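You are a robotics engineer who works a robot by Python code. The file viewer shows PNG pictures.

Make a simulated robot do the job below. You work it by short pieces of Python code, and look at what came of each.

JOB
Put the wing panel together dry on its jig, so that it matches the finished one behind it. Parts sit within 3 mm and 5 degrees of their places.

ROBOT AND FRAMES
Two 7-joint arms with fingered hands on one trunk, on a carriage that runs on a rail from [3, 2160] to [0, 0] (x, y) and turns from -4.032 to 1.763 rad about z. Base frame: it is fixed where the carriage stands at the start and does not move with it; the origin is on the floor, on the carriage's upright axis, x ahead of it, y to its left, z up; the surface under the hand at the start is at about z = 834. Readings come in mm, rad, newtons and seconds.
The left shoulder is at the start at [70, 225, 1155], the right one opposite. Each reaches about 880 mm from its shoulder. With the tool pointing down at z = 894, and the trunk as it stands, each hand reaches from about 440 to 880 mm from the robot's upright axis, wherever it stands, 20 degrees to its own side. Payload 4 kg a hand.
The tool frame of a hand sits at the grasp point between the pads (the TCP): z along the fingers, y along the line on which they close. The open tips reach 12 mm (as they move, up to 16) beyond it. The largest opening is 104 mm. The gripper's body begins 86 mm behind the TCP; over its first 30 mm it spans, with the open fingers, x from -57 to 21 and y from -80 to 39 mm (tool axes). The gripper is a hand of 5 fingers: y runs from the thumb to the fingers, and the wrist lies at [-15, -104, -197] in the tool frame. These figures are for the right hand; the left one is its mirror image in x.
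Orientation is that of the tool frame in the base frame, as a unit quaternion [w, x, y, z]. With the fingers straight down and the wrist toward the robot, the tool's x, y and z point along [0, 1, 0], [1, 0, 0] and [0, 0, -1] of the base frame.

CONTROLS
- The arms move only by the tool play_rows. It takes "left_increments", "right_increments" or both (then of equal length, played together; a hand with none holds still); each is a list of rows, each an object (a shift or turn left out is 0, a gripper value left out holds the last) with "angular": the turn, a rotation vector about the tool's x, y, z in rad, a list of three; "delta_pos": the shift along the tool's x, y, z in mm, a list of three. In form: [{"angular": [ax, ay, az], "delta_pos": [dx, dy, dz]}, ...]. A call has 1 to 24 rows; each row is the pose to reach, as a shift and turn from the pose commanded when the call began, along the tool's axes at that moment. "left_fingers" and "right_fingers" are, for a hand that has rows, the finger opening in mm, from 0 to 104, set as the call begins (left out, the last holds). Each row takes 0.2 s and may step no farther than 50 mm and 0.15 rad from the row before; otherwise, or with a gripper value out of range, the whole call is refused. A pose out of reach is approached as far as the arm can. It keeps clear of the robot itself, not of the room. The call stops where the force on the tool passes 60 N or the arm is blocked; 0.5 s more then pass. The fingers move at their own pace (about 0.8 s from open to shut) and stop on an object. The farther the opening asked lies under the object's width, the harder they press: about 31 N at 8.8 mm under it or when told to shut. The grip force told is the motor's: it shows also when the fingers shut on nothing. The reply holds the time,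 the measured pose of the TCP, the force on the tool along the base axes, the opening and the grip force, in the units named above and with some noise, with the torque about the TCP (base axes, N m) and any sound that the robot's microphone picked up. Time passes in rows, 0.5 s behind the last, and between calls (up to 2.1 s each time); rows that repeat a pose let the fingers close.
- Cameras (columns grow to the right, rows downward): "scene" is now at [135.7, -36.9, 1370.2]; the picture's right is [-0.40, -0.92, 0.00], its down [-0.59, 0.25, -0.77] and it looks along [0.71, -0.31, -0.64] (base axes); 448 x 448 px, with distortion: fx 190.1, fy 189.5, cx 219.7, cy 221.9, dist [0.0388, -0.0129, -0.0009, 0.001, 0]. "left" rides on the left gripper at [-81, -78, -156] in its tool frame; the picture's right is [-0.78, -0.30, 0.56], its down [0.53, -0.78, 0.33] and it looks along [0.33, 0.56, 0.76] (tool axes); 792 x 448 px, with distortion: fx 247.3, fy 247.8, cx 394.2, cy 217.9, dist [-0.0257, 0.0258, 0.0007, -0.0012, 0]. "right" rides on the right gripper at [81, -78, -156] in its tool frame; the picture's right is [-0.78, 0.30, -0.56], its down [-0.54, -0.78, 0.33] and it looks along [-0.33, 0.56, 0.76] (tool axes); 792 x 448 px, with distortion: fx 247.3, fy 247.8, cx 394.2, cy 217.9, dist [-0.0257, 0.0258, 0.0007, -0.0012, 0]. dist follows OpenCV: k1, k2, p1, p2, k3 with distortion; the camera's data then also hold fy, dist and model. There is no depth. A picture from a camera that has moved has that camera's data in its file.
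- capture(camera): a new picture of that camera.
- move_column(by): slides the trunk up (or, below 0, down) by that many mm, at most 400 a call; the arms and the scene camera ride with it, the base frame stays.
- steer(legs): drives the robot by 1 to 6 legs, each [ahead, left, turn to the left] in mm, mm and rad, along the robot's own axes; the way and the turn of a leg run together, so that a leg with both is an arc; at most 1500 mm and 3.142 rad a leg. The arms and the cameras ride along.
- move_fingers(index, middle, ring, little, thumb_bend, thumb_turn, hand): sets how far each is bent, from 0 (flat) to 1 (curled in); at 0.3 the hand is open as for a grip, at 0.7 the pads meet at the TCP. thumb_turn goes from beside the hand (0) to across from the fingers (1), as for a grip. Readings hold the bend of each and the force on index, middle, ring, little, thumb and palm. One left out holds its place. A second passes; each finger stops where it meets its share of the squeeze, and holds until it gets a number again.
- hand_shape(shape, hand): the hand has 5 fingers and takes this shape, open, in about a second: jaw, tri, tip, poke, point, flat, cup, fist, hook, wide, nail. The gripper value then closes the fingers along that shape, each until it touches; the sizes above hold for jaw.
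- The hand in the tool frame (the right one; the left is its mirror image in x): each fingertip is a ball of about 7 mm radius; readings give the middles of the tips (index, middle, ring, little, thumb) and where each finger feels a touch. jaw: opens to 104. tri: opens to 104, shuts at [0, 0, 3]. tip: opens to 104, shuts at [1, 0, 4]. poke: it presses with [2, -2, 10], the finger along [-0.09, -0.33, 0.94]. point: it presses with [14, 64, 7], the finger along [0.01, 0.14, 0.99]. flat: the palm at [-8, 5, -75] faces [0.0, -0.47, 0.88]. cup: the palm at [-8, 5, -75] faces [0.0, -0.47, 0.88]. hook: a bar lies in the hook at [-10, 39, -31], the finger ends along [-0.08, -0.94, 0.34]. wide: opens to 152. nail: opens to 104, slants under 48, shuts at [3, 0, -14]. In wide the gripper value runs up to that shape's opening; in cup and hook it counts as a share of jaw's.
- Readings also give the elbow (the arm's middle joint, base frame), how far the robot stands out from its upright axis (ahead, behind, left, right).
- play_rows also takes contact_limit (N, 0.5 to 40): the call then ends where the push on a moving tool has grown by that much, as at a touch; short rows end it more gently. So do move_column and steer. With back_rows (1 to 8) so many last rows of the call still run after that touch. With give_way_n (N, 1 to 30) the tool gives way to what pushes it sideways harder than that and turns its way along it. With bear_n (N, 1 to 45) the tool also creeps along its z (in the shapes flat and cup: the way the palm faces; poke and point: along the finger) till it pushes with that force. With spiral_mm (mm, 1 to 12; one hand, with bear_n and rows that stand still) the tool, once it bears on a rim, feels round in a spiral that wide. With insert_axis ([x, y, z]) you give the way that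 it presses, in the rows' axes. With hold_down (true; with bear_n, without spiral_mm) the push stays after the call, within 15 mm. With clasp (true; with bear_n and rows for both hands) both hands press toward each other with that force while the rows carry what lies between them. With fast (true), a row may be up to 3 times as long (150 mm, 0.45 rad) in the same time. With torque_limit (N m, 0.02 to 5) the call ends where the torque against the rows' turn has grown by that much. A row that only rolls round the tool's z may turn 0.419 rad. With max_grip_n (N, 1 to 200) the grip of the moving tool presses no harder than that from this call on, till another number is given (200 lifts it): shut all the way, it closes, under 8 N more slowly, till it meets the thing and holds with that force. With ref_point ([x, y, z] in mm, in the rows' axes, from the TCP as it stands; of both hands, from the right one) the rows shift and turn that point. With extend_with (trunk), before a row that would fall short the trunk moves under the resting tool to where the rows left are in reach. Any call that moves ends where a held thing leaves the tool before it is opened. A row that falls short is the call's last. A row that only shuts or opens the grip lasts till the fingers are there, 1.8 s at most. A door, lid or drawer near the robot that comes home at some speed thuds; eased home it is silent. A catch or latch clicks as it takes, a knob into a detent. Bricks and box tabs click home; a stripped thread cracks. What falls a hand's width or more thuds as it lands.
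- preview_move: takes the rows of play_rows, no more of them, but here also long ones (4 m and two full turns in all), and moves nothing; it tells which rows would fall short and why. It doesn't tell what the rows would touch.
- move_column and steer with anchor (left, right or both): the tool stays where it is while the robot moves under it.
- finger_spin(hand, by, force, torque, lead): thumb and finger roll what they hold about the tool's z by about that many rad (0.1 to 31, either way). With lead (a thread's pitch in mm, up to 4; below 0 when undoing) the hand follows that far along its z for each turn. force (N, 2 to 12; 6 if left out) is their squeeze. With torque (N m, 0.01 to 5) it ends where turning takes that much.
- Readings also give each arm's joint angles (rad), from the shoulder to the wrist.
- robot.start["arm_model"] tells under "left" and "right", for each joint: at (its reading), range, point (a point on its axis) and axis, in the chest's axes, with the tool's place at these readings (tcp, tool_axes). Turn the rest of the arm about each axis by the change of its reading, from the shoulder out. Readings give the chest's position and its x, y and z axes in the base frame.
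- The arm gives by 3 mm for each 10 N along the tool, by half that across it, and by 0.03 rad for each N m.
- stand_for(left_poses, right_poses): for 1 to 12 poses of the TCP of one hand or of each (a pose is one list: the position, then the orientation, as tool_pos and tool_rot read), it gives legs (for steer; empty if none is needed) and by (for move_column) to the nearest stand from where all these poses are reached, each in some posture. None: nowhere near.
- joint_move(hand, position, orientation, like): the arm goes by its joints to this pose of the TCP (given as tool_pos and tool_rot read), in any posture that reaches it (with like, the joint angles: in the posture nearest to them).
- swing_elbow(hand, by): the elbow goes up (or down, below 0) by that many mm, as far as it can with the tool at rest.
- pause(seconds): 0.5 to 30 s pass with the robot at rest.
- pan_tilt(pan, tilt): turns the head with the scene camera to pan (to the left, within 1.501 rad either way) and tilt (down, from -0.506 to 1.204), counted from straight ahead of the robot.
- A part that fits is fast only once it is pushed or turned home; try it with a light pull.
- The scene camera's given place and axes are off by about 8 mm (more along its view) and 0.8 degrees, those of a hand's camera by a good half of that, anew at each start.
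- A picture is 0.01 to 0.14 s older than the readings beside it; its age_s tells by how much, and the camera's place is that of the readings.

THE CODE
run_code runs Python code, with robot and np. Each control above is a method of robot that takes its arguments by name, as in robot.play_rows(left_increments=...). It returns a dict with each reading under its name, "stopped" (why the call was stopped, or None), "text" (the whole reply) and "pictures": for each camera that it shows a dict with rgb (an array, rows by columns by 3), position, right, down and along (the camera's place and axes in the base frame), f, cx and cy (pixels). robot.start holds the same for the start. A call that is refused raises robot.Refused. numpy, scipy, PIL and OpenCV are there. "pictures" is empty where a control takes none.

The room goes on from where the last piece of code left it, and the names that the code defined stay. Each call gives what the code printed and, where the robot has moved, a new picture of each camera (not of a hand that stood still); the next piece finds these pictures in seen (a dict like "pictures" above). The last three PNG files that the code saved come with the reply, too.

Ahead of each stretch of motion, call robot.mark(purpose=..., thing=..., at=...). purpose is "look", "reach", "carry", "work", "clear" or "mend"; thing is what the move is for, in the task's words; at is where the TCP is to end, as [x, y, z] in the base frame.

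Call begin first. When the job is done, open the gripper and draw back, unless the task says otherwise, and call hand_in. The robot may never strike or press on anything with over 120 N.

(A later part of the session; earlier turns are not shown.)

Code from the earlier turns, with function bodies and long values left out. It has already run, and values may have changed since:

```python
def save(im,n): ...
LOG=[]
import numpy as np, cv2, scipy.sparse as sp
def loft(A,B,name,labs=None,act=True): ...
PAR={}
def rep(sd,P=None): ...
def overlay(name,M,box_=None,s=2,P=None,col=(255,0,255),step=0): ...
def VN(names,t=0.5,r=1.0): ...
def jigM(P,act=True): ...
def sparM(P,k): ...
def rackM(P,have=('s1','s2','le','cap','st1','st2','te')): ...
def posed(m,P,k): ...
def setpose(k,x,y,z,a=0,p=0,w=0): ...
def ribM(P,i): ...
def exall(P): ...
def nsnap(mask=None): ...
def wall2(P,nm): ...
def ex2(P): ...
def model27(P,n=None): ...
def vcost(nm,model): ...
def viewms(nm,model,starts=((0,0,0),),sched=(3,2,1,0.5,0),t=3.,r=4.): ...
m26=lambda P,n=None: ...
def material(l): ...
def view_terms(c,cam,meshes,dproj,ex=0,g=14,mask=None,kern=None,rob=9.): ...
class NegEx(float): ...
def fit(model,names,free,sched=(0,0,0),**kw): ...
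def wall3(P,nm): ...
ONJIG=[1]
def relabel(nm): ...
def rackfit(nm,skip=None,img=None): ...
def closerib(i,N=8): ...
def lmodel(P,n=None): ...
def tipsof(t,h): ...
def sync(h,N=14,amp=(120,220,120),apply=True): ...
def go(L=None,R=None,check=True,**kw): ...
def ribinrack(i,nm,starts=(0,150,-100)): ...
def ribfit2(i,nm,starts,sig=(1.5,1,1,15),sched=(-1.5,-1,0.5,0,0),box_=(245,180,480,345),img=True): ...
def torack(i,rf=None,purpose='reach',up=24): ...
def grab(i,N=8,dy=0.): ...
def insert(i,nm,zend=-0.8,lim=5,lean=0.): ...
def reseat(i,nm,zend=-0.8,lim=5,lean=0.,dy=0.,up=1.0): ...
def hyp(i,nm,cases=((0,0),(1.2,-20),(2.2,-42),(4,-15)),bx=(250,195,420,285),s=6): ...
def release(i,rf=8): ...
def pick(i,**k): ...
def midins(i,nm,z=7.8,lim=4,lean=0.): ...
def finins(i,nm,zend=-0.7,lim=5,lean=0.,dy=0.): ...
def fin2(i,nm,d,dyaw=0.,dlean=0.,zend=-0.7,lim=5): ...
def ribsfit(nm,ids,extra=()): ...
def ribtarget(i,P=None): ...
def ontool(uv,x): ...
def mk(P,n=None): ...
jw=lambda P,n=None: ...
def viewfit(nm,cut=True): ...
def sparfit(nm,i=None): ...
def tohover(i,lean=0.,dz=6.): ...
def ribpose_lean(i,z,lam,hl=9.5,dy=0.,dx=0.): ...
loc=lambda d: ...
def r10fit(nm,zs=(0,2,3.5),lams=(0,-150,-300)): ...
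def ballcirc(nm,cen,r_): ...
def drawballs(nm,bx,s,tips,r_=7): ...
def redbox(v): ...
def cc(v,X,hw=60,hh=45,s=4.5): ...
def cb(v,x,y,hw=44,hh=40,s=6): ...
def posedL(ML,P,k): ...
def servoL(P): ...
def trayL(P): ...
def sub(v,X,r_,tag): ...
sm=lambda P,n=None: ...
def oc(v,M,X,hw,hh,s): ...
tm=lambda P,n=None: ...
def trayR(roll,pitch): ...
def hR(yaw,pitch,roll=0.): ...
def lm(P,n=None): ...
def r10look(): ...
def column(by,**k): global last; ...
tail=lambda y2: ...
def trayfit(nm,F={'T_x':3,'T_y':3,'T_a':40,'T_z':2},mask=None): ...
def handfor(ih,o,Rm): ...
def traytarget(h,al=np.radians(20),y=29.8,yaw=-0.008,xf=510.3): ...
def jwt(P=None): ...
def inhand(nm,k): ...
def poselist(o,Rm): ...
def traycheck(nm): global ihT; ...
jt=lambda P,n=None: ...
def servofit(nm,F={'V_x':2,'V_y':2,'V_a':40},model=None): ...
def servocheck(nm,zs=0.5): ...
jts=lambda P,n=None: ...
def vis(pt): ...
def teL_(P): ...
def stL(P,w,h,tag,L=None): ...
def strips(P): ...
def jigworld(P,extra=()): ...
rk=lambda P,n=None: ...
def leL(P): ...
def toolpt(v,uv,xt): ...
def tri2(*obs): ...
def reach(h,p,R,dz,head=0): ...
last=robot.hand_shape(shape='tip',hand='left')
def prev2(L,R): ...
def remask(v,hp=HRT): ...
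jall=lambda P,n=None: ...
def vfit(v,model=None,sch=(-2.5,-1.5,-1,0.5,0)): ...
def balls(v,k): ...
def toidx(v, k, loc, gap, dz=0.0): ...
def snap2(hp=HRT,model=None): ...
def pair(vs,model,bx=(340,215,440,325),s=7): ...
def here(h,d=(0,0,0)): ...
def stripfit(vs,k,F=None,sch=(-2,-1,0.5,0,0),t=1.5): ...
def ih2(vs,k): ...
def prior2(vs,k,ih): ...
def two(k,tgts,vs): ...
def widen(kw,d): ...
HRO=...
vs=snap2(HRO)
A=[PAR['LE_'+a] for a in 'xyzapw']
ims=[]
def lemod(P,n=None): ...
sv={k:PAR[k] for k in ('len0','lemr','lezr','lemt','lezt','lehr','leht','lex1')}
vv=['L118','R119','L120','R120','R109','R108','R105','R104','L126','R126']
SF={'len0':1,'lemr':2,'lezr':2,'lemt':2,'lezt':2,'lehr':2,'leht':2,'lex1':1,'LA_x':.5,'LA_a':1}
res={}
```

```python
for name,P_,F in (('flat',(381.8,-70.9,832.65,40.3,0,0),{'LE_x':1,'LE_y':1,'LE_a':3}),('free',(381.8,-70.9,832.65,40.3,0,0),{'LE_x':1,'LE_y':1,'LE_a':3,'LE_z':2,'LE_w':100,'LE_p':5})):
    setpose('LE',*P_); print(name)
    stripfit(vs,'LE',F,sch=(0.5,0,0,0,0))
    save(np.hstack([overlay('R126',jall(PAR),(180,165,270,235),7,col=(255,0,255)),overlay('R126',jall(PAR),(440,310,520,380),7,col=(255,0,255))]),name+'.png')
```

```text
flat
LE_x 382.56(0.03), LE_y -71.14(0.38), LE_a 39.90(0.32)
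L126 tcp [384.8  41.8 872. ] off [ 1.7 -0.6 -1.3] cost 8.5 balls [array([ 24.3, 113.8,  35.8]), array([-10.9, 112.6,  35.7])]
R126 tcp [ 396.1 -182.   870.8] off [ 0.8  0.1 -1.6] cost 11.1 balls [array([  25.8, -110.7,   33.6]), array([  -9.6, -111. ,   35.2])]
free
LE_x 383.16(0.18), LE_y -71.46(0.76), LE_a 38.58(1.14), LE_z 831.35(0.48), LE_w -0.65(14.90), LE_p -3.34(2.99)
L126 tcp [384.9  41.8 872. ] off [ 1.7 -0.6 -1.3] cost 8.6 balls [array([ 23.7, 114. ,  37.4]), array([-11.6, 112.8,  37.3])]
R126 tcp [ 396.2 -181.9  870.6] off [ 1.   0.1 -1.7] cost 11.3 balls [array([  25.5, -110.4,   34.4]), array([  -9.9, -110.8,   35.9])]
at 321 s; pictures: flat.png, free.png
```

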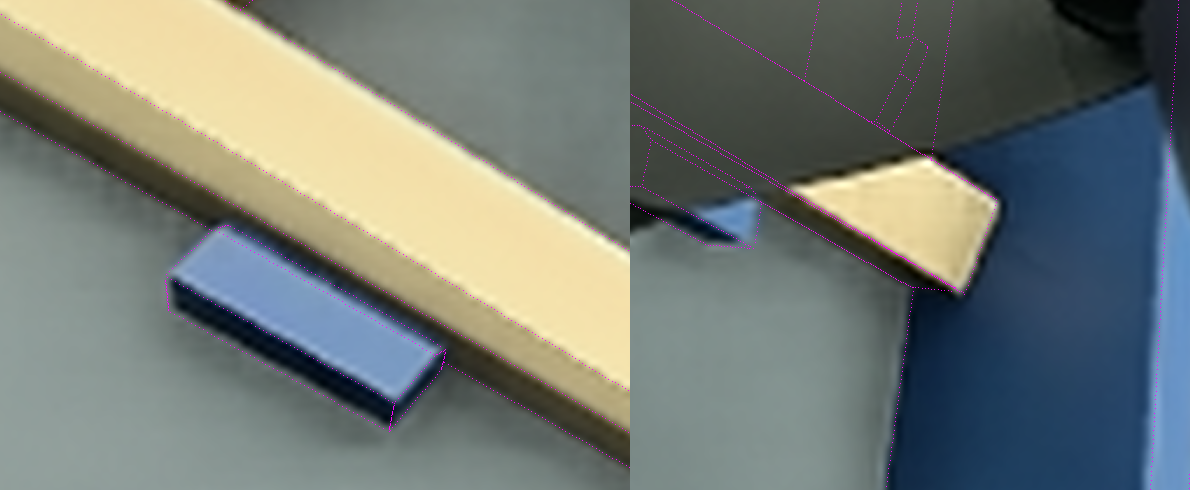

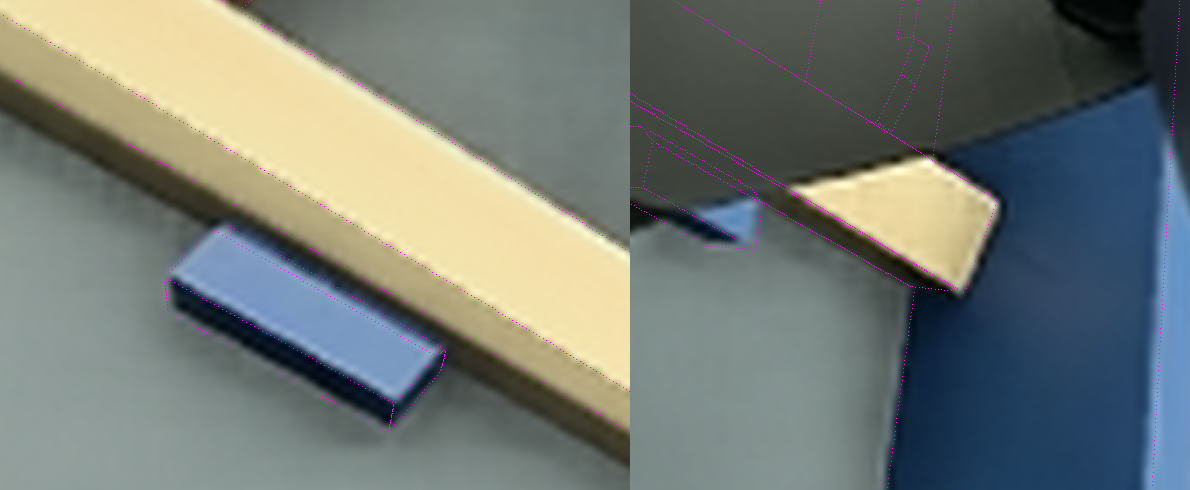

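```python
setpose('LE',382.3,-71.1,832.65,40,0,0)
PAR.update(Es=93.,EL=249.8,Ewr=24.,Ewt=24.,Ebr=2.,Ebt=2.); PAR['TE_y']=-70.7
def teL_(P):
    sec=lambda w,f,b,y:[(0,y,0),(0,y,f),(w,y+w*P['Es']*1e-3,b),(w,y+w*P['Es']*1e-3,0)]
    return loft(sec(P['Ewt'],P['Eft'],P['Ebt'],-P['EL']),sec(P['Ewr'],P['Efr'],P['Ebr'],P['EL']),'te')
rkA=lambda P,n=None: rackM(P,[])+posed(leL(P),P,'LA')+strips(P)
vv=['L118','R119','L120','R120','R109','R108','R110','L121','R121']
sd=fit(rkA,vv,{'Es':40,'EL':1.5,'TE_x':1,'TE_y':1.5,'TE_a':3,'Ewr':2,'Ewt':2,'Efr':1,'Eft':1,'Ebr':1.5,'Ebt':1.5,'CL':1,'N1L':1,'N2L':1,'C_y':1,'N1_y':1,'N2_y':1},sched=(1,0.5,0,0,0),neff=300,verbose=False,g=20); rep(sd)
save(np.hstack([overlay('R109',rkA(PAR),(200,0,280,130),7),overlay('L118',rkA(PAR),(405,60,485,190),7)]),'a.png')
for pit in (0,3):
    Rr=hR(0,pit); Rq=hR(-5.3,pit)
    prev2([((600,39,900),Rr),((813,39,880),Rr),((813,39,838),Rr),((805,39,885),Rr),((570,39,885),Rq),((570,39,845),Rq)],[((600,-181,900),Rr),((813,-181,880),Rr),((813,-181,838),Rr),((805,-181,885),Rr),((550,-181,885),Rq),((550,-181,845),Rq)])
    for dz in (28,-20): print(pit,dz,[np.round(reach(h,(813,y,838),Rr,dz,-4.5)[1:4],2) for h,y in (('left',39),('right',-181))])
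```

```text
Es 92.96(16.28), EL 250.10(0.73), TE_x 801.51(0.06), TE_y -70.88(0.74), TE_a -2.15(0.38), Ewr 23.75(0.64), Ewt 24.48(0.94), Efr 9.48(0.15), Eft 6.23(0.09), Ebr 1.68(0.62), Ebt 2.28(0.84), CL 248.62(0.61), N1L 248.67(0.66), N2L 248.63(0.67), C_y -70.49(0.61), N1_y -70.46(0.66), N2_y -70.56(0.67)
right hand would fall short: row 2, 3 (row 2: joint 4, 7 at its end (1 is at the shoulder); short by 5.0 mm and 0.0 rad; another posture of the arm reaches the last pose; with extend_with the robot looks for a place from which the rows are in reach)
0 28 [array([0.12, 0.24, 4.  ]), array([9.47, 0.05, 7.  ])]
0 -20 [array([0.02, 0.45, 4.  ]), array([2.62, 0.04, 7.  ])]
right hand would fall short: row 3 (row 3: the arm is stretched; short by 18.0 mm and 0.0 rad; another posture of the arm reaches the last pose; with extend_with the robot looks for a place from which the rows are in reach)
3 28 [array([0.02, 0.44, 4.  ]), array([2.93, 0.07, 7.  ])]
3 -20 [array([0.01, 0.51, 2.  ]), array([0.07, 0.24, 7.  ])]
at 321 s; pictures: scene, a.png
```

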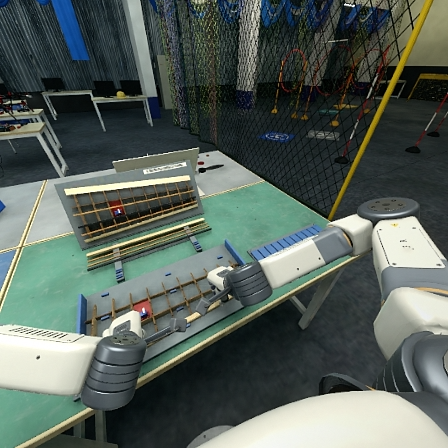

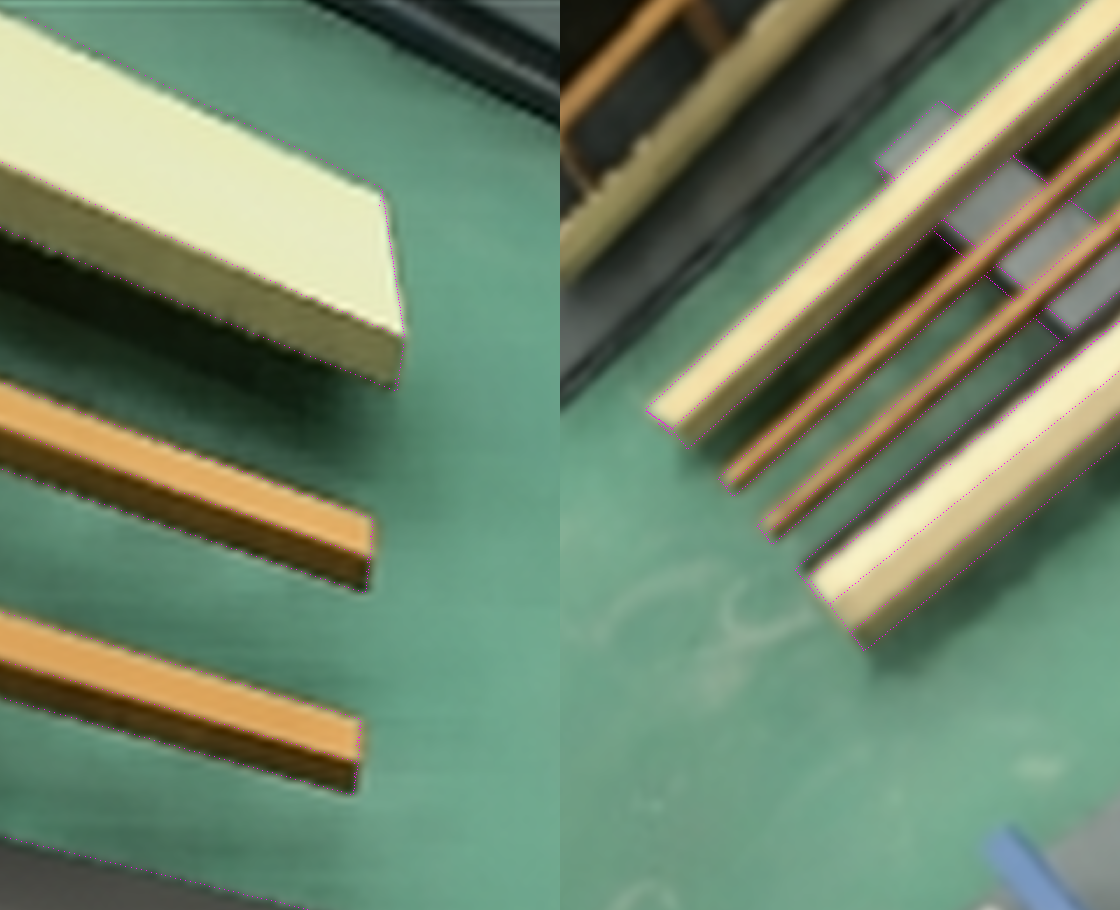

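```python
for pit in (0,2,4):
  for dn in (60,100):
    Rr=hR(0,pit); Rq=hR(-5.3,pit); d=np.array([0,0,dn])
    print('pit',pit,'down',dn,[np.round(reach(h,(816,y,838),Rr,28-dn,-4.5)[1:4],2) for h,y in (('left',39),('right',-181))],end=' ')
    prev2([((600,39,900)+d,Rr),((816,39,880)+d,Rr),((816,39,835)+d,Rr),((805,39,885)+d,Rr),((570,39,885)+d,Rq),((570,39,845)+d,Rq)],[((600,-181,900)+d,Rr),((816,-181,880)+d,Rr),((816,-181,835)+d,Rr),((805,-181,885)+d,Rr),((550,-181,885)+d,Rq),((550,-181,845)+d,Rq)])
```

```text
pit 0 down 60 [array([0.02, 0.43, 4.  ]), array([3.54, 0.04, 7.  ])] right hand would fall short: row 3 (row 3: the arm is stretched; short by 34.0 mm and 0.0 rad; another posture of the arm reaches the last pose; with extend_with the robot looks for a place from which the rows are in reach)
pit 0 down 100 [array([0.01, 0.48, 2.  ]), array([0.77, 0.06, 7.  ])] every row is in reach
pit 2 down 60 [array([0.01, 0.49, 2.  ]), array([0.23, 0.14, 7.  ])] every row is in reach
pit 2 down 100 [array([0.01, 0.52, 2.  ]), array([0.08, 0.21, 7.  ])] every row is in reach
pit 4 down 60 [array([0.01, 0.52, 2.  ]), array([0.05, 0.28, 7.  ])] every row is in reach
pit 4 down 100 [array([0.  , 0.55, 2.  ]), array([0.03, 0.31, 7.  ])] every row is in reach
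at 321 s; pictures: scene
```

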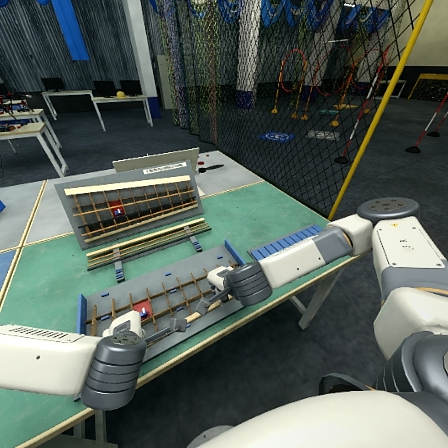

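```python
robot.mark(purpose='reach',thing='trailing edge',at=[813,-181,838])
R2=hR(0,2)
r=go(L=[((430,41,910),R2),((808,39,960),R2)],R=[((435,-181,910),R2),((808,-181,960),R2)],lf=33,rf=33,step=45,rad=30)
r=column(-95)
HRW=[(368,305),(370,288),(388,284),(420,284),(424,268),(420,252),(407,254),(390,248),(394,228),(414,202),(440,180),(470,160),(520,160),(792,290),(792,448),(575,448),(540,398),(520,350),(511,336),(460,352),(425,356),(405,338),(378,328)]
vs=snap2(HRW); stripfit(vs,'TE',{'TE_x':.3,'TE_y':.5,'TE_a':1})
pair(vs,jall,(300,150,530,370),3)
```

```text
t 324.6 stopped: None
  left [808.2  38.9 960.2] err [ 0.2 -0.1  0.2] F [0.2, -0.6, 0.5] T [0.0, 0.0, 0.0] gap 31.7 grip 0.0
  right [ 808.9 -180.3  960.4] err [0.9 0.7 0.4] F [-0.4, -0.2, 0.6] T [0.02, 0.0, -0.02] gap 32.4 grip 0.1
sync left 14 dp [0.14 0.61 0.68] drot [ 0.4 -0.8 -0.4] rms [0.4  0.43 0.5 ]
sync right 14 dp [-0.31  0.38 -0.07] drot [0.5 0.4 0.5] rms [0.62 0.56 0.45]
None [-0.9, 0.6, 1091.5] [-584.0, 356.0]
sync left 14 dp [ 0.35 -0.03 -0.17] drot [-0.8  0.9 -0.4] rms [0.47 0.4  0.47]
sync right 14 dp [ 1.02  0.03 -0.32] drot [ 2.   0.4 -0.7] rms [0.63 0.53 0.48]
t 326.4 stopped: None
  left [807.   39.4 868. ] err [-1.5 -0.2  2.5] F [-0.7, 0.6, -0.4] T [0.0, 0.0, 0.0] gap 31.7 grip 0.0
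  right [ 808.  -180.6  865.4] err [-0.7 -0.   0.8] F [0.1, -0.1, 0.5] T [0.03, -0.01, -0.01] gap 32.4 grip 0.1
L127 cam-tcp [807.3  40.2 866.3] -cmd [-1.2  0.6  0.8] rot [-0.2 -2.4  4.2] -read [ 0.3  0.8 -1.7]
R127 cam-tcp [ 808.7 -178.5  865. ] -cmd [-0.   2.1  0.4] rot [-5.3 -1.   1. ] -read [ 0.7  2.1 -0.4]
TE_x 801.70(0.04), TE_y -71.26(0.42), TE_a -1.81(0.32)
L127 tcp [809.   38.7 868. ] off [ 0.5 -0.9  2.5] cost 5.2 balls [array([ 30.4, 109.9,  32.4]), array([-16.9, 109. ,  30.9])]
R127 tcp [ 809.7 -179.9  866.5] off [1.  0.7 1.9] cost 7.0 balls [array([  32.5, -109.5,   30.5]), array([ -15.8, -109. ,   29.8])]
at 326 s; pictures: scene, right, left, a.png
```

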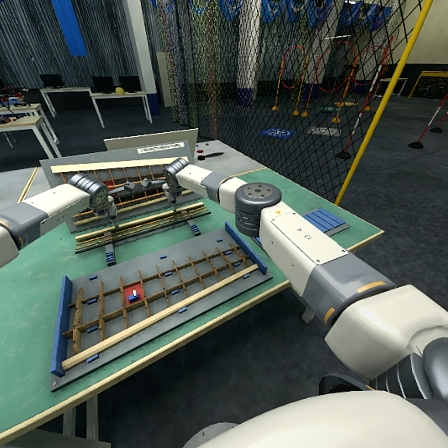

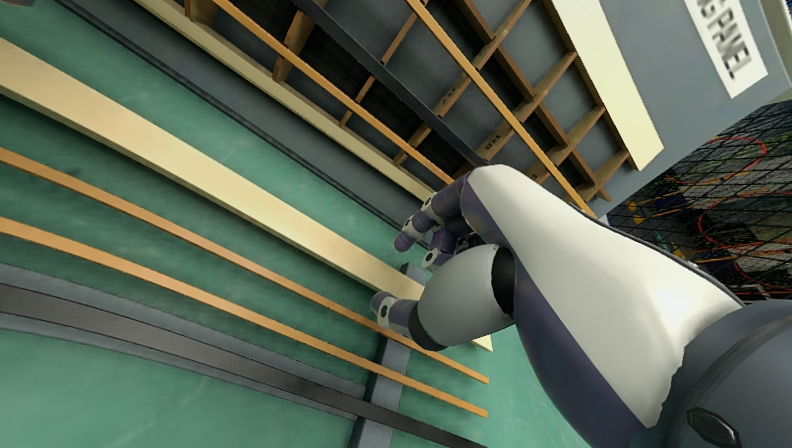

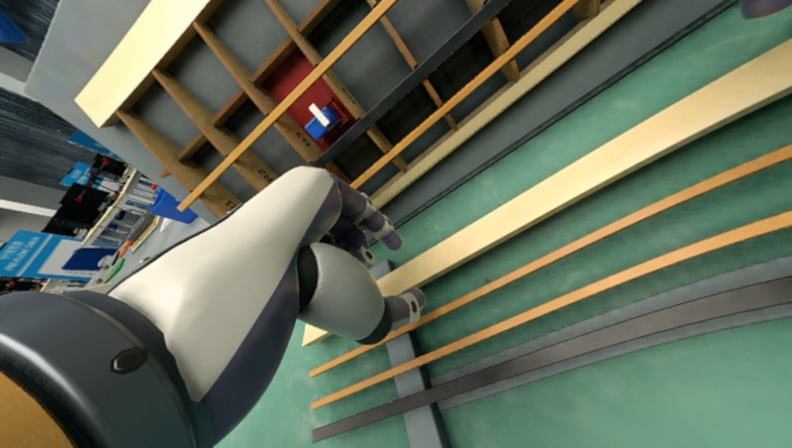

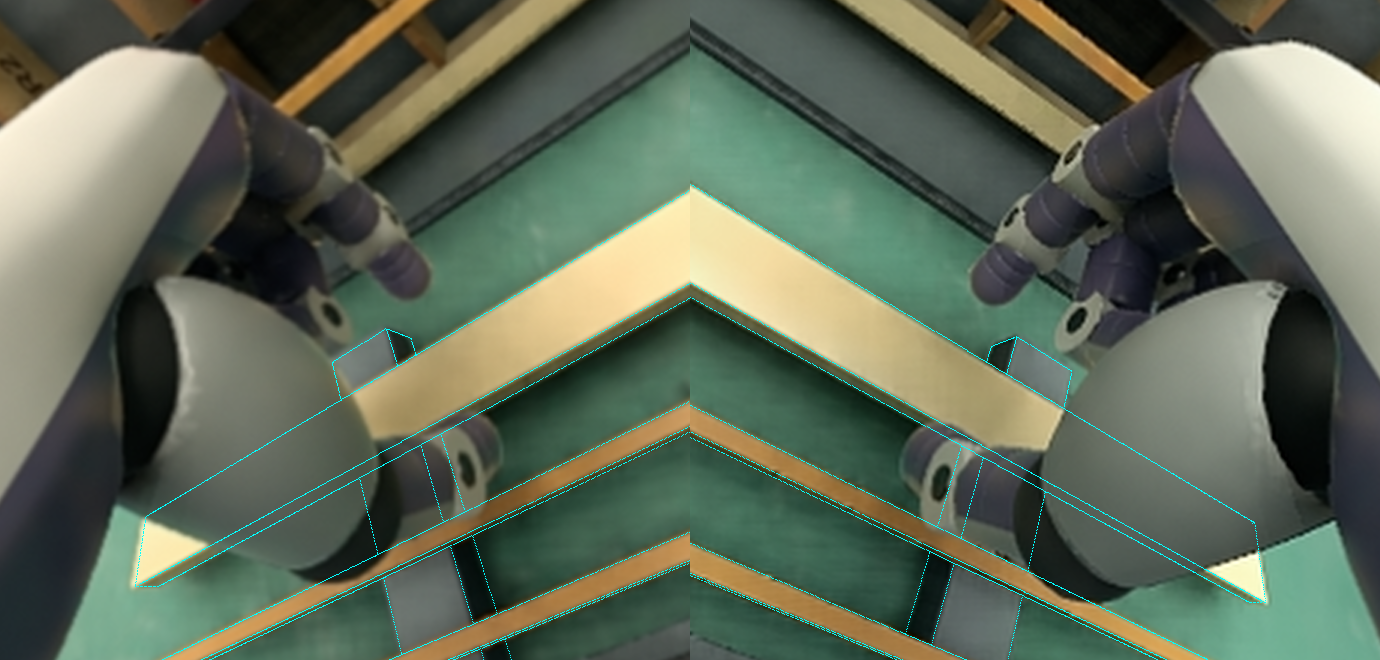

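```python
tL=toidx(vs[0],'TE',(34,110,3.0),29.5); tR_=toidx(vs[1],'TE',(34,-110,3.0),29.5); print(tL[0].round(1),tR_[0].round(1))
r=go(L=[(tL[0]+[0,0,18],tL[1]),tL],R=[(tR_[0]+[0,0,18],tR_[1]),tR_],lf=29.5,rf=29.5,step=8,rad=5,contact_limit=2.5)
vs=snap2(HRW); stripfit(vs,'TE',{'TE_x':.3,'TE_y':.5,'TE_a':1})
pair(vs,jall,(350,210,450,330),7); print(last['left_joint angles'],last['right_joint angles'])
```

```text
[813.6  40.1 835.8] [ 812.7 -182.4  836.6]
t 328.2 stopped: None
  left [813.5  39.5 835.6] err [-0.1 -0.6 -0.2] F [-0.9, -0.7, -0.3] T [0.0, 0.01, 0.04] gap 29.8 grip 0.1
  right [ 813.5 -183.   835. ] err [ 0.8 -0.6 -1.6] F [-0.5, -0.2, 0.9] T [-0.03, -0.02, 0.01] gap 30.1 grip 0.1
sync left 14 dp [-0.12 -0.    0.22] drot [ 0.3 -1.4  2. ] rms [0.38 0.43 0.53]
sync right 14 dp [ 0.98 -0.08  0.25] drot [-2.1 -5.9  0.1] rms [0.42 0.33 0.55]
L128 cam-tcp [815.   37.9 835.3] -cmd [ 1.5 -2.2 -0.8] rot [-0.9 -0.8  1.7] -read [ 1.5 -1.6 -0.3]
R128 cam-tcp [ 815.5 -184.   835.3] -cmd [ 1.8 -1.5 -1.5] rot [-2.6  4.3  0.9] -read [ 2.  -1.   0.3]
TE_x 801.62(0.04), TE_y -71.53(0.36), TE_a -1.70(0.30)
L128 tcp [815.3  38.5 835.7] off [ 1.8 -1.6 -0.3] cost 6.0 balls [array([ 35.8, 109.6,  -0.1]), array([ -9.2, 109.3,  -0.8])]
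R128 tcp [ 815.7 -182.9  836.5] off [ 2.  -0.4 -0.3] cost 6.7 balls [array([  36.4, -111.6,   -0. ]), array([  -9.5, -111.6,    0.5])]
[1.538, 0.131, -1.785, 0.648, -1.888, 0.878, -2.34] [1.482, 0.052, -1.599, 0.379, -1.787, 0.822, -2.806]
at 328 s; pictures: scene, right, left, a.png
```

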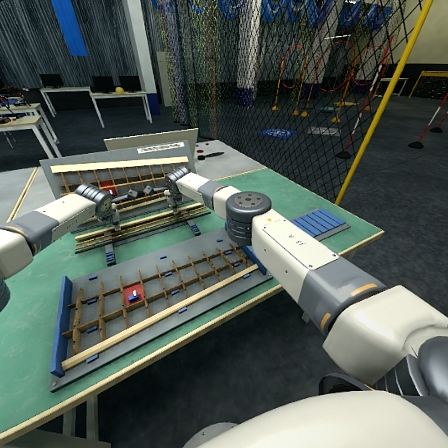

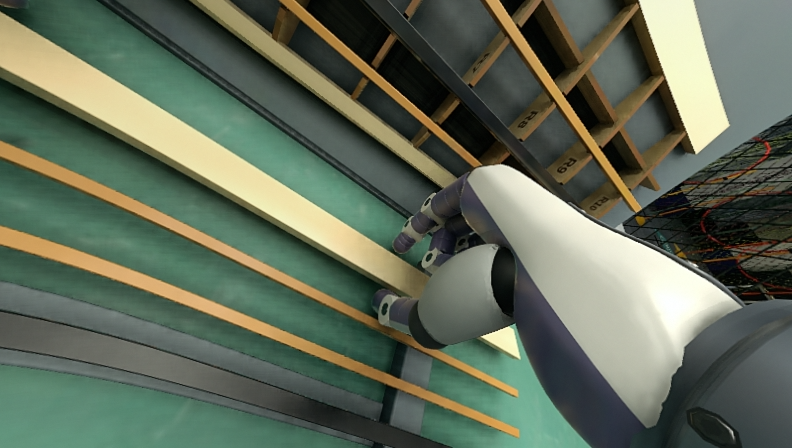

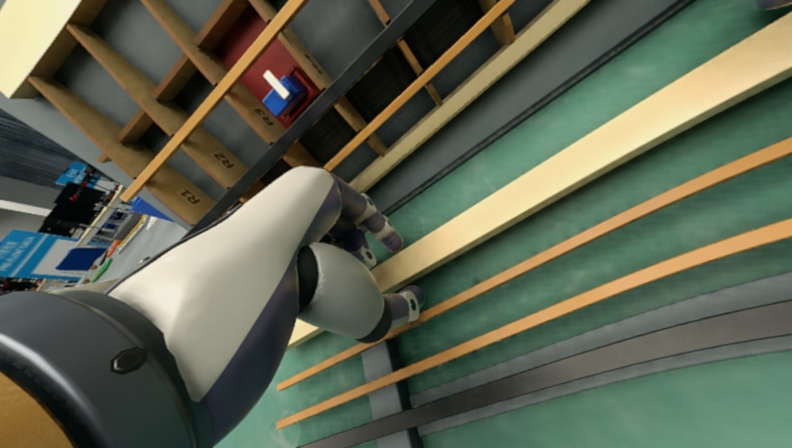

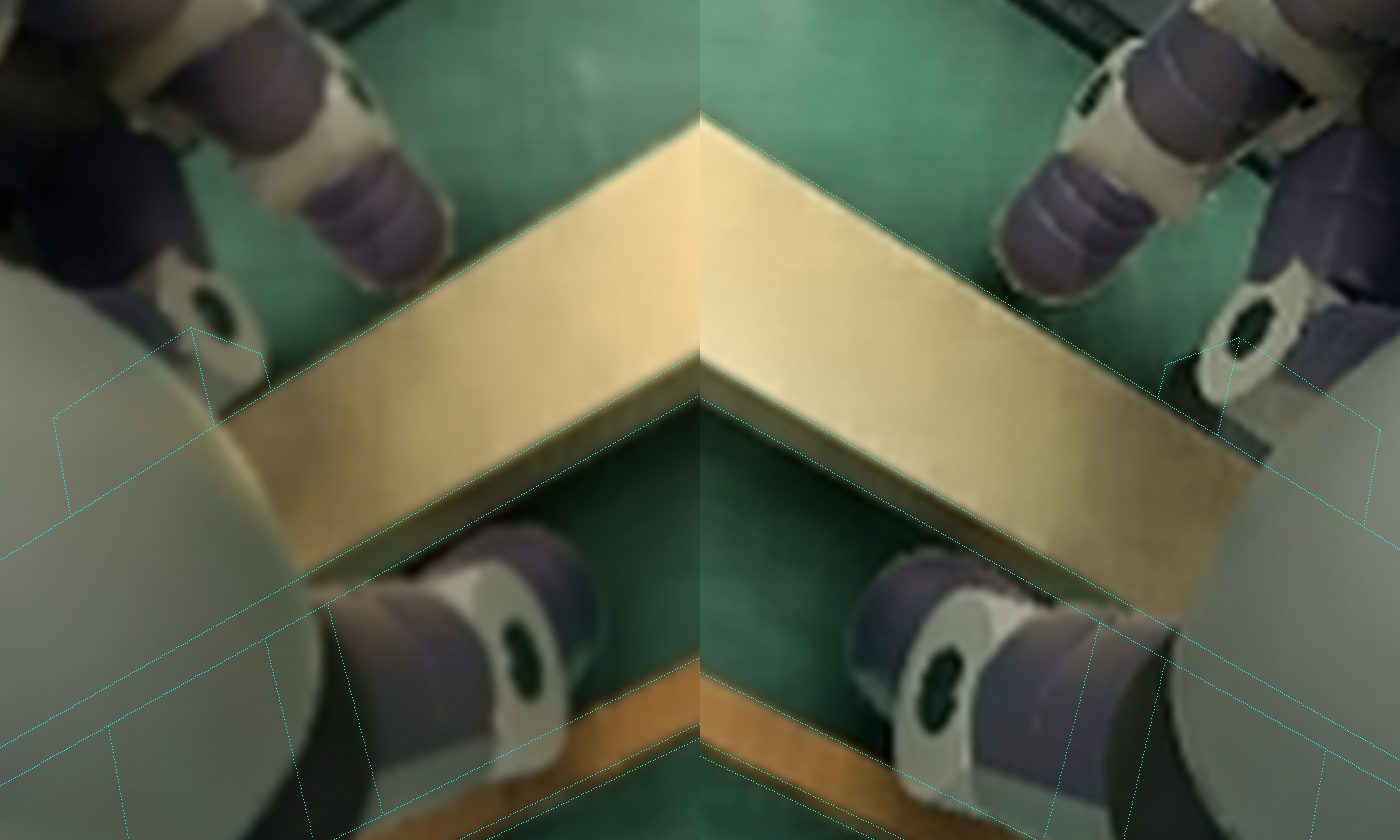

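```python
r=go(L=[here('left',(-1.2,0.3,3.0))],R=[here('right',(-1.3,1.2,2.6))],lf=26.4,rf=26.4,n=2)
vs=snap2(HRW); stripfit(vs,'TE',{'TE_x':.3,'TE_y':.5,'TE_a':1})
```

```text
t 329.1 stopped: None
  left [811.3  40.3 838.9] err [-1.  -0.1 -0.2] F [0.4, 0.1, 0.2] T [0.01, -0.01, -0.02] gap 29.0 grip 0.2
  right [ 811.5 -180.6  838.6] err [-0.9  0.7 -0.8] F [0.5, 0.3, 0.0] T [0.02, -0.02, 0.02] gap 29.0 grip 0.1
sync left 14 dp [0.25 0.08 0.06] drot [-0.3 -0.7 -0.5] rms [0.54 0.31 0.52]
sync right 14 dp [-0.51 -0.38 -0.63] drot [-0.6  4.2  0. ] rms [0.51 0.43 0.47]
L129 cam-tcp [813.8  39.2 838.4] -cmd [ 1.3 -1.3 -0.7] rot [ 0.4 -0.9  1.4] -read [ 2.5 -1.1 -0.5]
R129 cam-tcp [ 812.2 -180.7  838.5] -cmd [ 0.3  1.  -0.3] rot [-2.2 -0.1 -0.1] -read [ 0.7 -0.1 -0.1]
TE_x 802.70(0.04), TE_y -71.35(0.36), TE_a -5.17(0.30)
L129 tcp [813.5  39.2 839.6] off [ 1.  -1.3  0.4] cost 5.7 balls [array([ 30.6, 110.3,   3.8]), array([-10.2, 110.2,   3.1])]
R129 tcp [ 813.4 -181.3  839.3] off [1.5 0.4 0.6] cost 7.0 balls [array([  31.9, -109.2,    4.3]), array([ -10.4, -109.6,    3.4])]
at 329 s; pictures: scene, right, left
```

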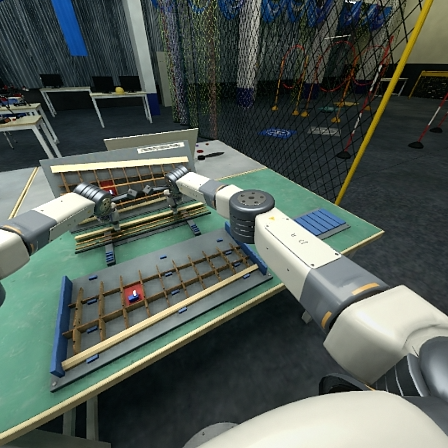

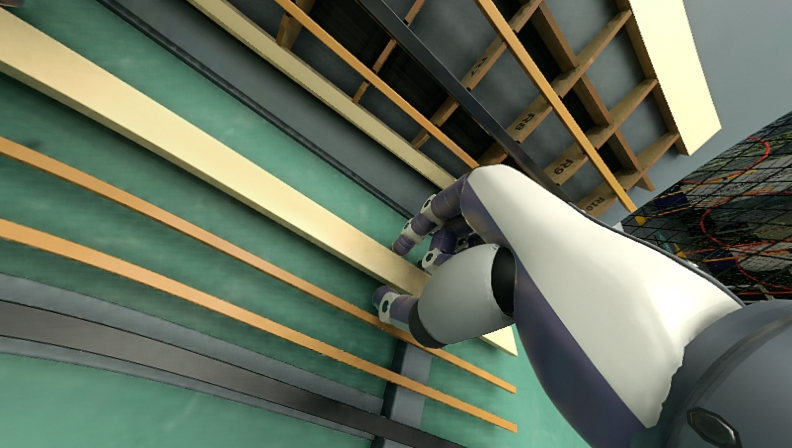

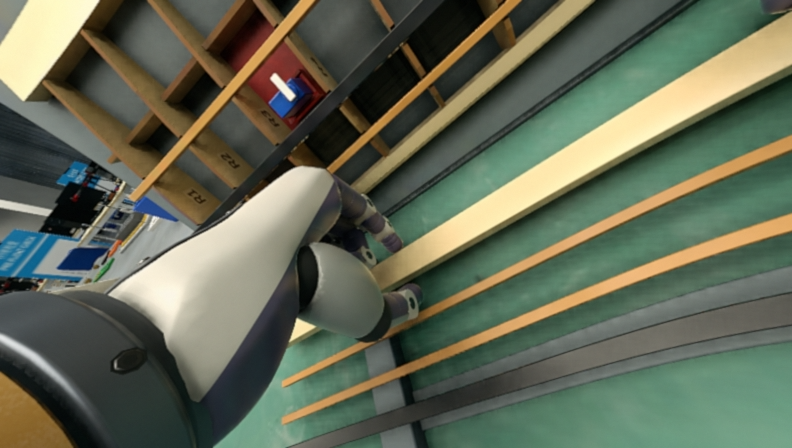

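```python
r=go(L=[here('left',(0.6,0,-0.9))],R=[here('right',(0.4,0,-1.2))],n=1)
r=go(L=[here('left')],R=[here('right')],lf=0,rf=0,n=1,max_grip_n=5)
print(last['left_fingertips'][0],last['left_fingertips'][4],last['right_fingertips'][0],last['right_fingertips'][4])
robot.mark(purpose='carry',thing='trailing edge',at=[550,-181,846])
r=go(L=[here('left',(-3,0,22))],R=[here('right',(-3,0,22))],step=10)
print(last['left_fingertips'][0],last['left_fingertips'][4],last['right_fingertips'][0],last['right_fingertips'][4])
HRE=[(370,302),(372,286),(388,281),(416,284),(422,268),(418,252),(405,258),(389,250),(393,230),(413,203),(440,180),(470,160),(520,160),(792,290),(792,448),(575,448),(540,398),(520,350),(511,326),(480,336),(440,346),(420,346),(405,330),(380,322)]
vs=snap2(HRE); TE0=[PAR['TE_'+a] for a in 'xyzapw']
setpose('TE',TE0[0]-4,TE0[1],TE0[2]+22,TE0[3],0,0); stripfit(vs,'TE')
pair(vs,jall,(300,200,530,370),3)
```

```text
t 329.8 stopped: None
  left [814.1  41.8 838.2] err [ 1.   1.3 -0. ] F [-0.2, 0.1, 0.3] T [0.0, -0.02, 0.0] gap 29.1 grip 0.1
  right [ 812.7 -181.6  836.1] err [ 0.4  0.  -1.5] F [-0.1, 0.4, 1.3] T [0.0, 0.01, 0.02] gap 29.2 grip 0.1
sync left 14 dp [ 0.77 -0.02  0.3 ] drot [-0.7 -3.8  1.1] rms [0.47 0.33 0.55]
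sync right 14 dp [-0.19  0.09 -0.14] drot [ 0.2  1.5 -0.3] rms [0.3  0.43 0.43]
t 331.0 stopped: None
  left [814.   41.6 838.2] err [ 0.1  1.1 -0.3] F [0.18, 0.08, 0.16] T [-0.02, 0.03, 0.02] gap 24.4 grip 4.7
  right [ 812.7 -181.7  836.1] err [ 0.6 -0.1 -1.3] F [-0.19, -0.2, 0.37] T [0.01, -0.01, 0.06] gap 25.7 grip 5.2
   left_touch : [[0.7, 12.0, 3.0], None, None, None, [-0.4, -12.1, 2.1]]
   right_touch : [[-0.5, 11.7, 2.7], None, None, None, [0.3, -12.1, 1.0]]
sync left 14 dp [-0.49 -0.55 -0.48] drot [-0.6  5.1 -2.6] rms [0.64 0.42 0.31]
sync right 14 dp [0.02 0.3  0.45] drot [-0.  -1.2  0.1] rms [0.52 0.47 0.44]
[0.4, 17.1, 4.4] [0.4, -18.8, 2.0] [0.3, 16.8, 3.6] [-0.2, -17.5, 1.8]
t 332.1 stopped: None
  left [810.9  40.1 859.6] err [ 0.5  0.2 -0.4] F [0.7, -0.1, -0.5] T [0.0, -0.01, 0.0] gap 23.1 grip 5.2
  right [ 809.3 -180.3  860.6] err [0.2 1.  0.7] F [0.5, -0.2, 0.8] T [-0.02, 0.02, 0.01] gap 25.3 grip 5.3
   left_touch : [[0.6, 12.1, 2.5], None, None, None, [0.0, -12.1, 2.6]]
   right_touch : [[-0.4, 12.5, 3.0], None, None, None, [-0.2, -12.2, 2.4]]
sync left 14 dp [0.11 0.16 0.05] drot [ 0.7 -1.8  1.3] rms [0.7  0.37 0.3 ]
sync right 14 dp [ 0.   -0.28  0.21] drot [ 0.  -0.3  0. ] rms [0.4  0.34 0.51]
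[0.4, 17.1, 4.4] [0.4, -18.8, 2.0] [0.3, 16.8, 3.6] [-0.2, -17.5, 1.8]
L130 cam-tcp [811.1  39.  859.4] -cmd [ 0.6 -1.1 -0.7] rot [0.6 1.  2.3] -read [ 0.2 -1.1 -0.2]
R130 cam-tcp [ 810.9 -180.8  860.1] -cmd [ 1.7  0.8 -0. ] rot [-4.   0.5 -0.6] -read [ 1.6 -0.5 -0.5]
TE_x 800.02(0.24), TE_y -72.87(1.17), TE_z 854.83(0.48), TE_a -3.02(1.45), TE_p -0.28(2.95), TE_w 6.46(3.89)
L130 tcp [812.   40.  860.5] off [ 1.5 -0.1  0.4] cost 5.6 balls [array([ 28.8, 113.4,   2.1]), array([ -7.1, 113.1,   3. ])]
R130 tcp [ 810.5 -180.1  860.2] off [1.3 1.5 0.1] cost 6.3 balls [array([  27.7, -106.8,    2.5]), array([  -6.7, -107.4,    2.9])]
at 332 s; pictures: scene, right, left, a.png
```

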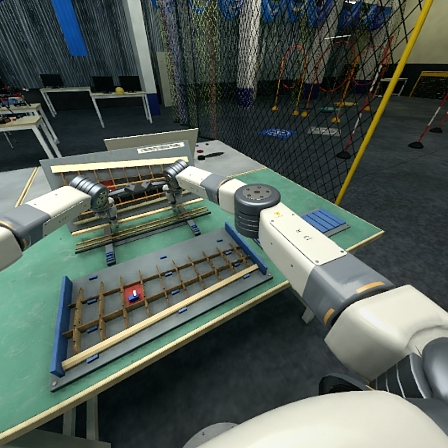

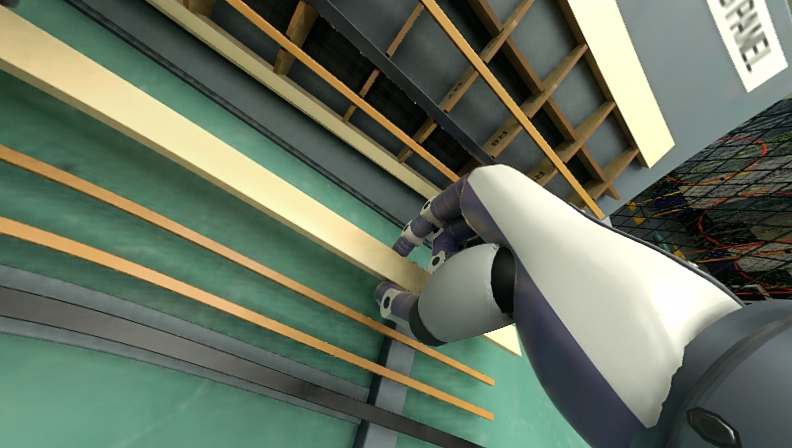

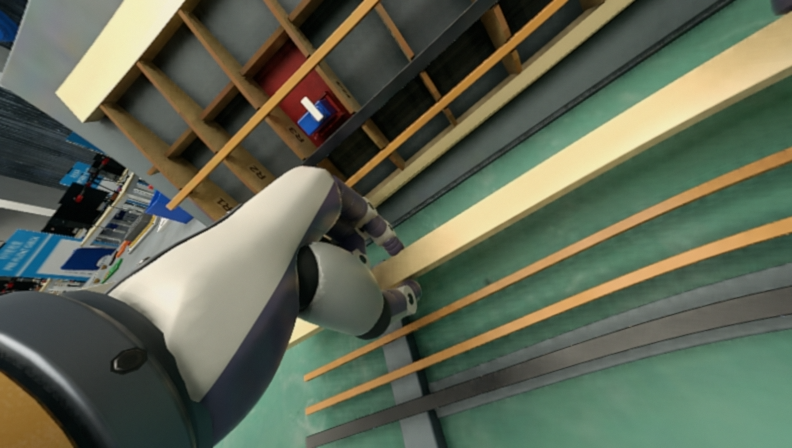

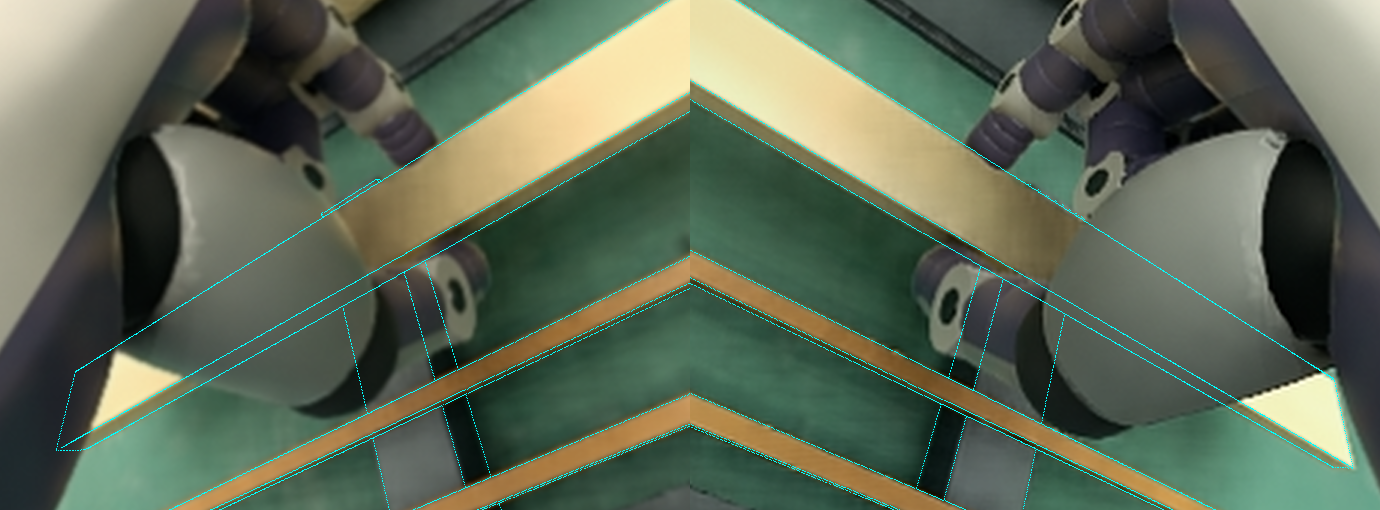

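```python
ims=[]
for y in (-72.9,-70.4):
    PAR['TE_y']=y; ims.append(overlay(vs[1],jall(PAR),(480,310,535,370),12,col=(255,0,255)))
save(np.hstack(ims),'a.png')
```

```text
at 332 s; pictures: a.png
```

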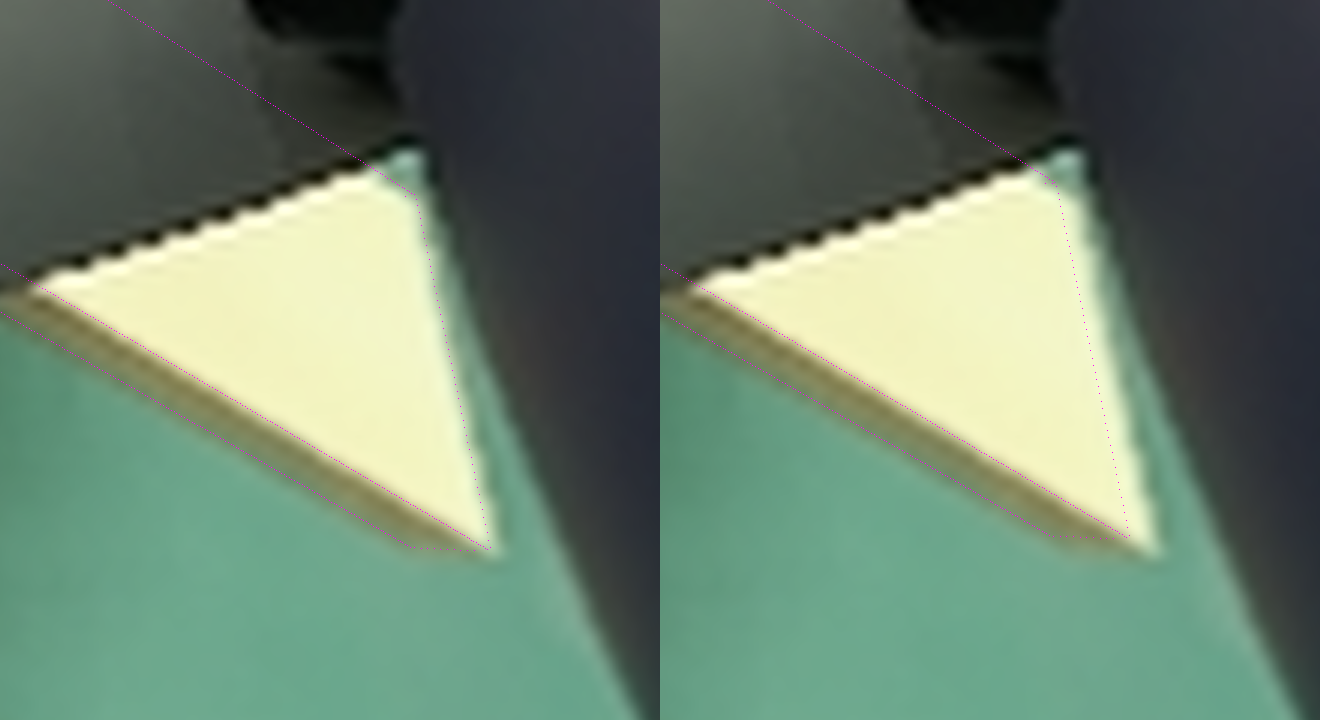

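```python
TEh=[PAR['TE_'+a] for a in 'xyzapw']
setpose('TE',801.65,-71.3,832.5,-1.8,0,0)
HRX=[(368,305),(370,288),(388,284),(420,284),(424,268),(420,252),(407,254),(390,248),(394,228),(414,202),(440,180),(470,160),(520,160),(792,290),(792,448),(570,448),(542,398),(522,350),(513,326),(470,342),(435,353),(405,338),(378,328)]
vv=['L127','R127','L128','R128']
for v in vv: remask(v,HRX)
sd=fit(jall,vv,{'EL':1.5,'TE_y':1.5,'TE_x':.5,'TE_a':2,'Es':15,'Ewr':1,'Ewt':1,'Ebr':1,'Ebt':1,'Efr':.5,'Eft':.5,'N1L':1,'N2L':1,'CL':1,'N1_y':1,'N2_y':1,'C_y':1,'N1_x':.5,'N2_x':.5,'C_x':.5,'stw':.3,'sth':.3,'capw':.3,'caph':.3,**VN(vv,1.5,.6)},sched=(1,0.5,0,0,0),neff=400,verbose=False,g=20); rep({a:b for a,b in sd.items() if '.' not in a})
save(np.hstack([overlay('L127',jall(PAR),(285,315,345,445),8,col=(255,0,255)),overlay('R127',jall(PAR),(455,315,515,445),8,col=(255,0,255))]),'a.png')
setpose('TE',*TEh)
```

```text
EL 250.61(0.82), TE_y -70.73(0.81), TE_x 801.25(0.25), TE_a -1.70(0.49), Es 92.56(14.78), Ewr 23.76(0.46), Ewt 23.90(0.41), Ebr 1.93(0.78), Ebt 2.25(0.69), Efr 9.64(0.26), Eft 6.39(0.30), N1L 249.04(0.67), N2L 248.97(0.73), CL 248.63(0.99), N1_y -70.54(0.62), N2_y -70.71(0.70), C_y -70.48(0.99), N1_x 752.07(0.23), N2_x 776.12(0.23), C_x 728.61(0.26), stw 4.69(0.03), sth 4.64(0.23), capw 7.68(0.15), caph 5.89(0.30)
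at 332 s; pictures: a.png
```

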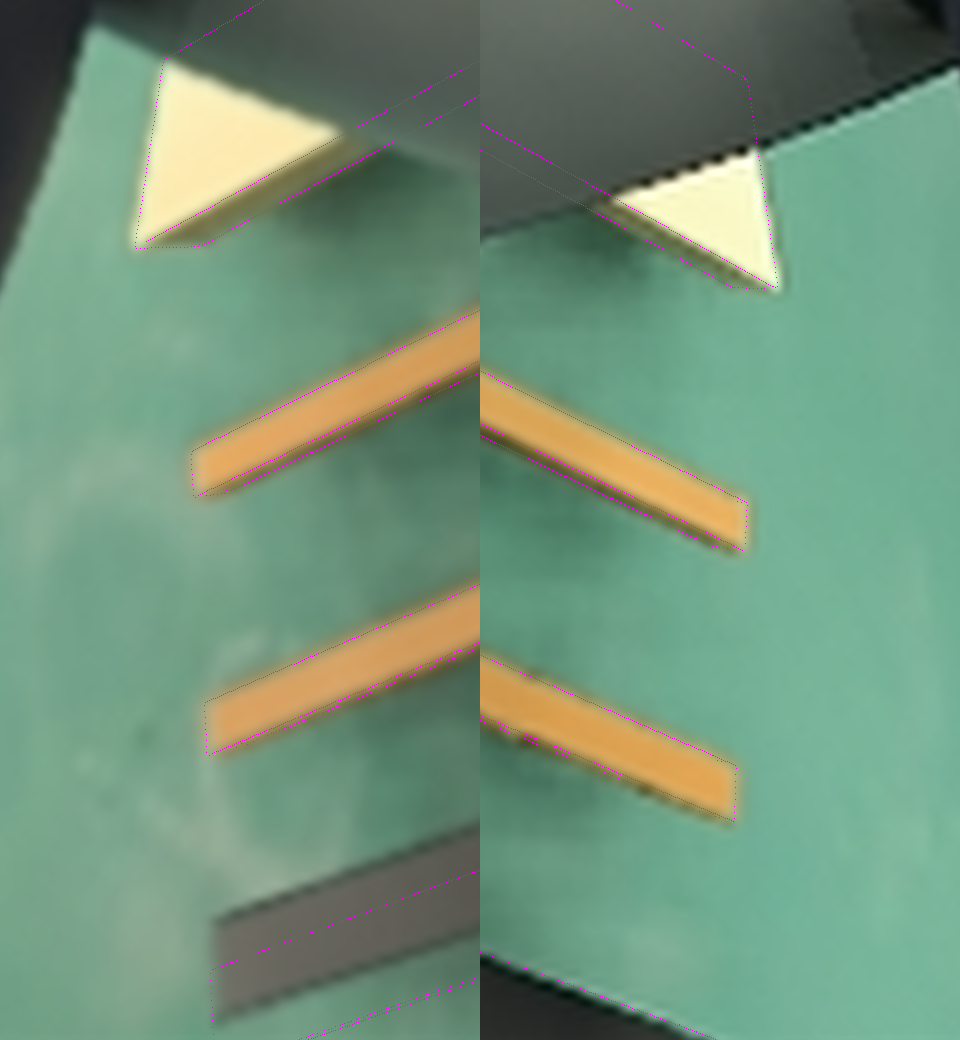

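```python
PAR['TE_y']=-72.4; ihS=ih2(vs,'TE')
r=go(**two('TE',[(780,-71.5,884,-8,0,0),(570,-70.7,884,-88,0,0),(548.5,-70.7,873,-93,0,0)],vs),step=38,rad=20)
setpose('C',732,-70.5,832.5,-1,0,0)
vs=snap2(HRE); prior2(vs,'TE',ihS); stripfit(vs,'TE')
bx=(465,305,535,395)
save(np.hstack([overlay(vs[1],jall(PAR),bx,10,col=(255,0,255)),overlay(vs[0],jall(PAR),(275,300,345,390),10,col=(255,0,255))]),'a.png')
```

```text
t 334.5 stopped: None
  left [568.6  41.2 878. ] err [-0.4  0.9 -0.4] F [-0.8, -1.1, -0.1] T [-0.03, 0.0, 0.01] gap 23.1 grip 4.9
  right [ 546.8 -180.8  879.8] err [-1.1 -0.5  1.5] F [-0.6, 1.5, -0.5] T [0.01, -0.02, 0.06] gap 25.1 grip 5.1
   left_touch : [[-0.3, 11.7, 3.9], None, None, None, [0.2, -11.9, 3.0]]
   right_touch : [[0.2, 11.5, 3.4], None, None, None, [1.0, -12.1, 2.1]]
sync left 14 dp [-0.18 -0.01  0.19] drot [-0.2  0.5 -0.2] rms [0.74 0.34 0.35]
sync right 14 dp [ 0.01 -0.23  0.23] drot [-0.2  0.3  0.3] rms [0.4  0.37 0.44]
L131 cam-tcp [568.4  39.6 877.8] -cmd [-0.4 -0.7 -0.7] rot [1.9 0.2 3.3] -read [-0.2 -1.6 -0.2]
R131 cam-tcp [ 549.  -180.8  878.5] -cmd [ 1.2 -0.2 -0. ] rot [ 5.1 -2.8  0.3] -read [ 2.2  0.  -1.3]
prior [547.4 -72.  872.6 -83.8  -4.4  -1.3]
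TE_x 547.10(0.50), TE_y -72.22(1.27), TE_z 873.53(0.85), TE_a -90.63(1.72), TE_p -9.23(3.49), TE_w -14.28(6.05)
L131 tcp [568.5  40.3 879. ] off [-0.3  0.1  0.4] cost 7.2 balls [array([ 28.4, 114.5,   2.5]), array([ -7.5, 114.3,   3.8])]
R131 tcp [ 548.5 -180.1  879. ] off [0.6 0.5 0.5] cost 8.8 balls [array([  28.1, -106.9,    1.3]), array([  -6.3, -106.4,    1.7])]
at 335 s; pictures: scene, right, left, a.png
```

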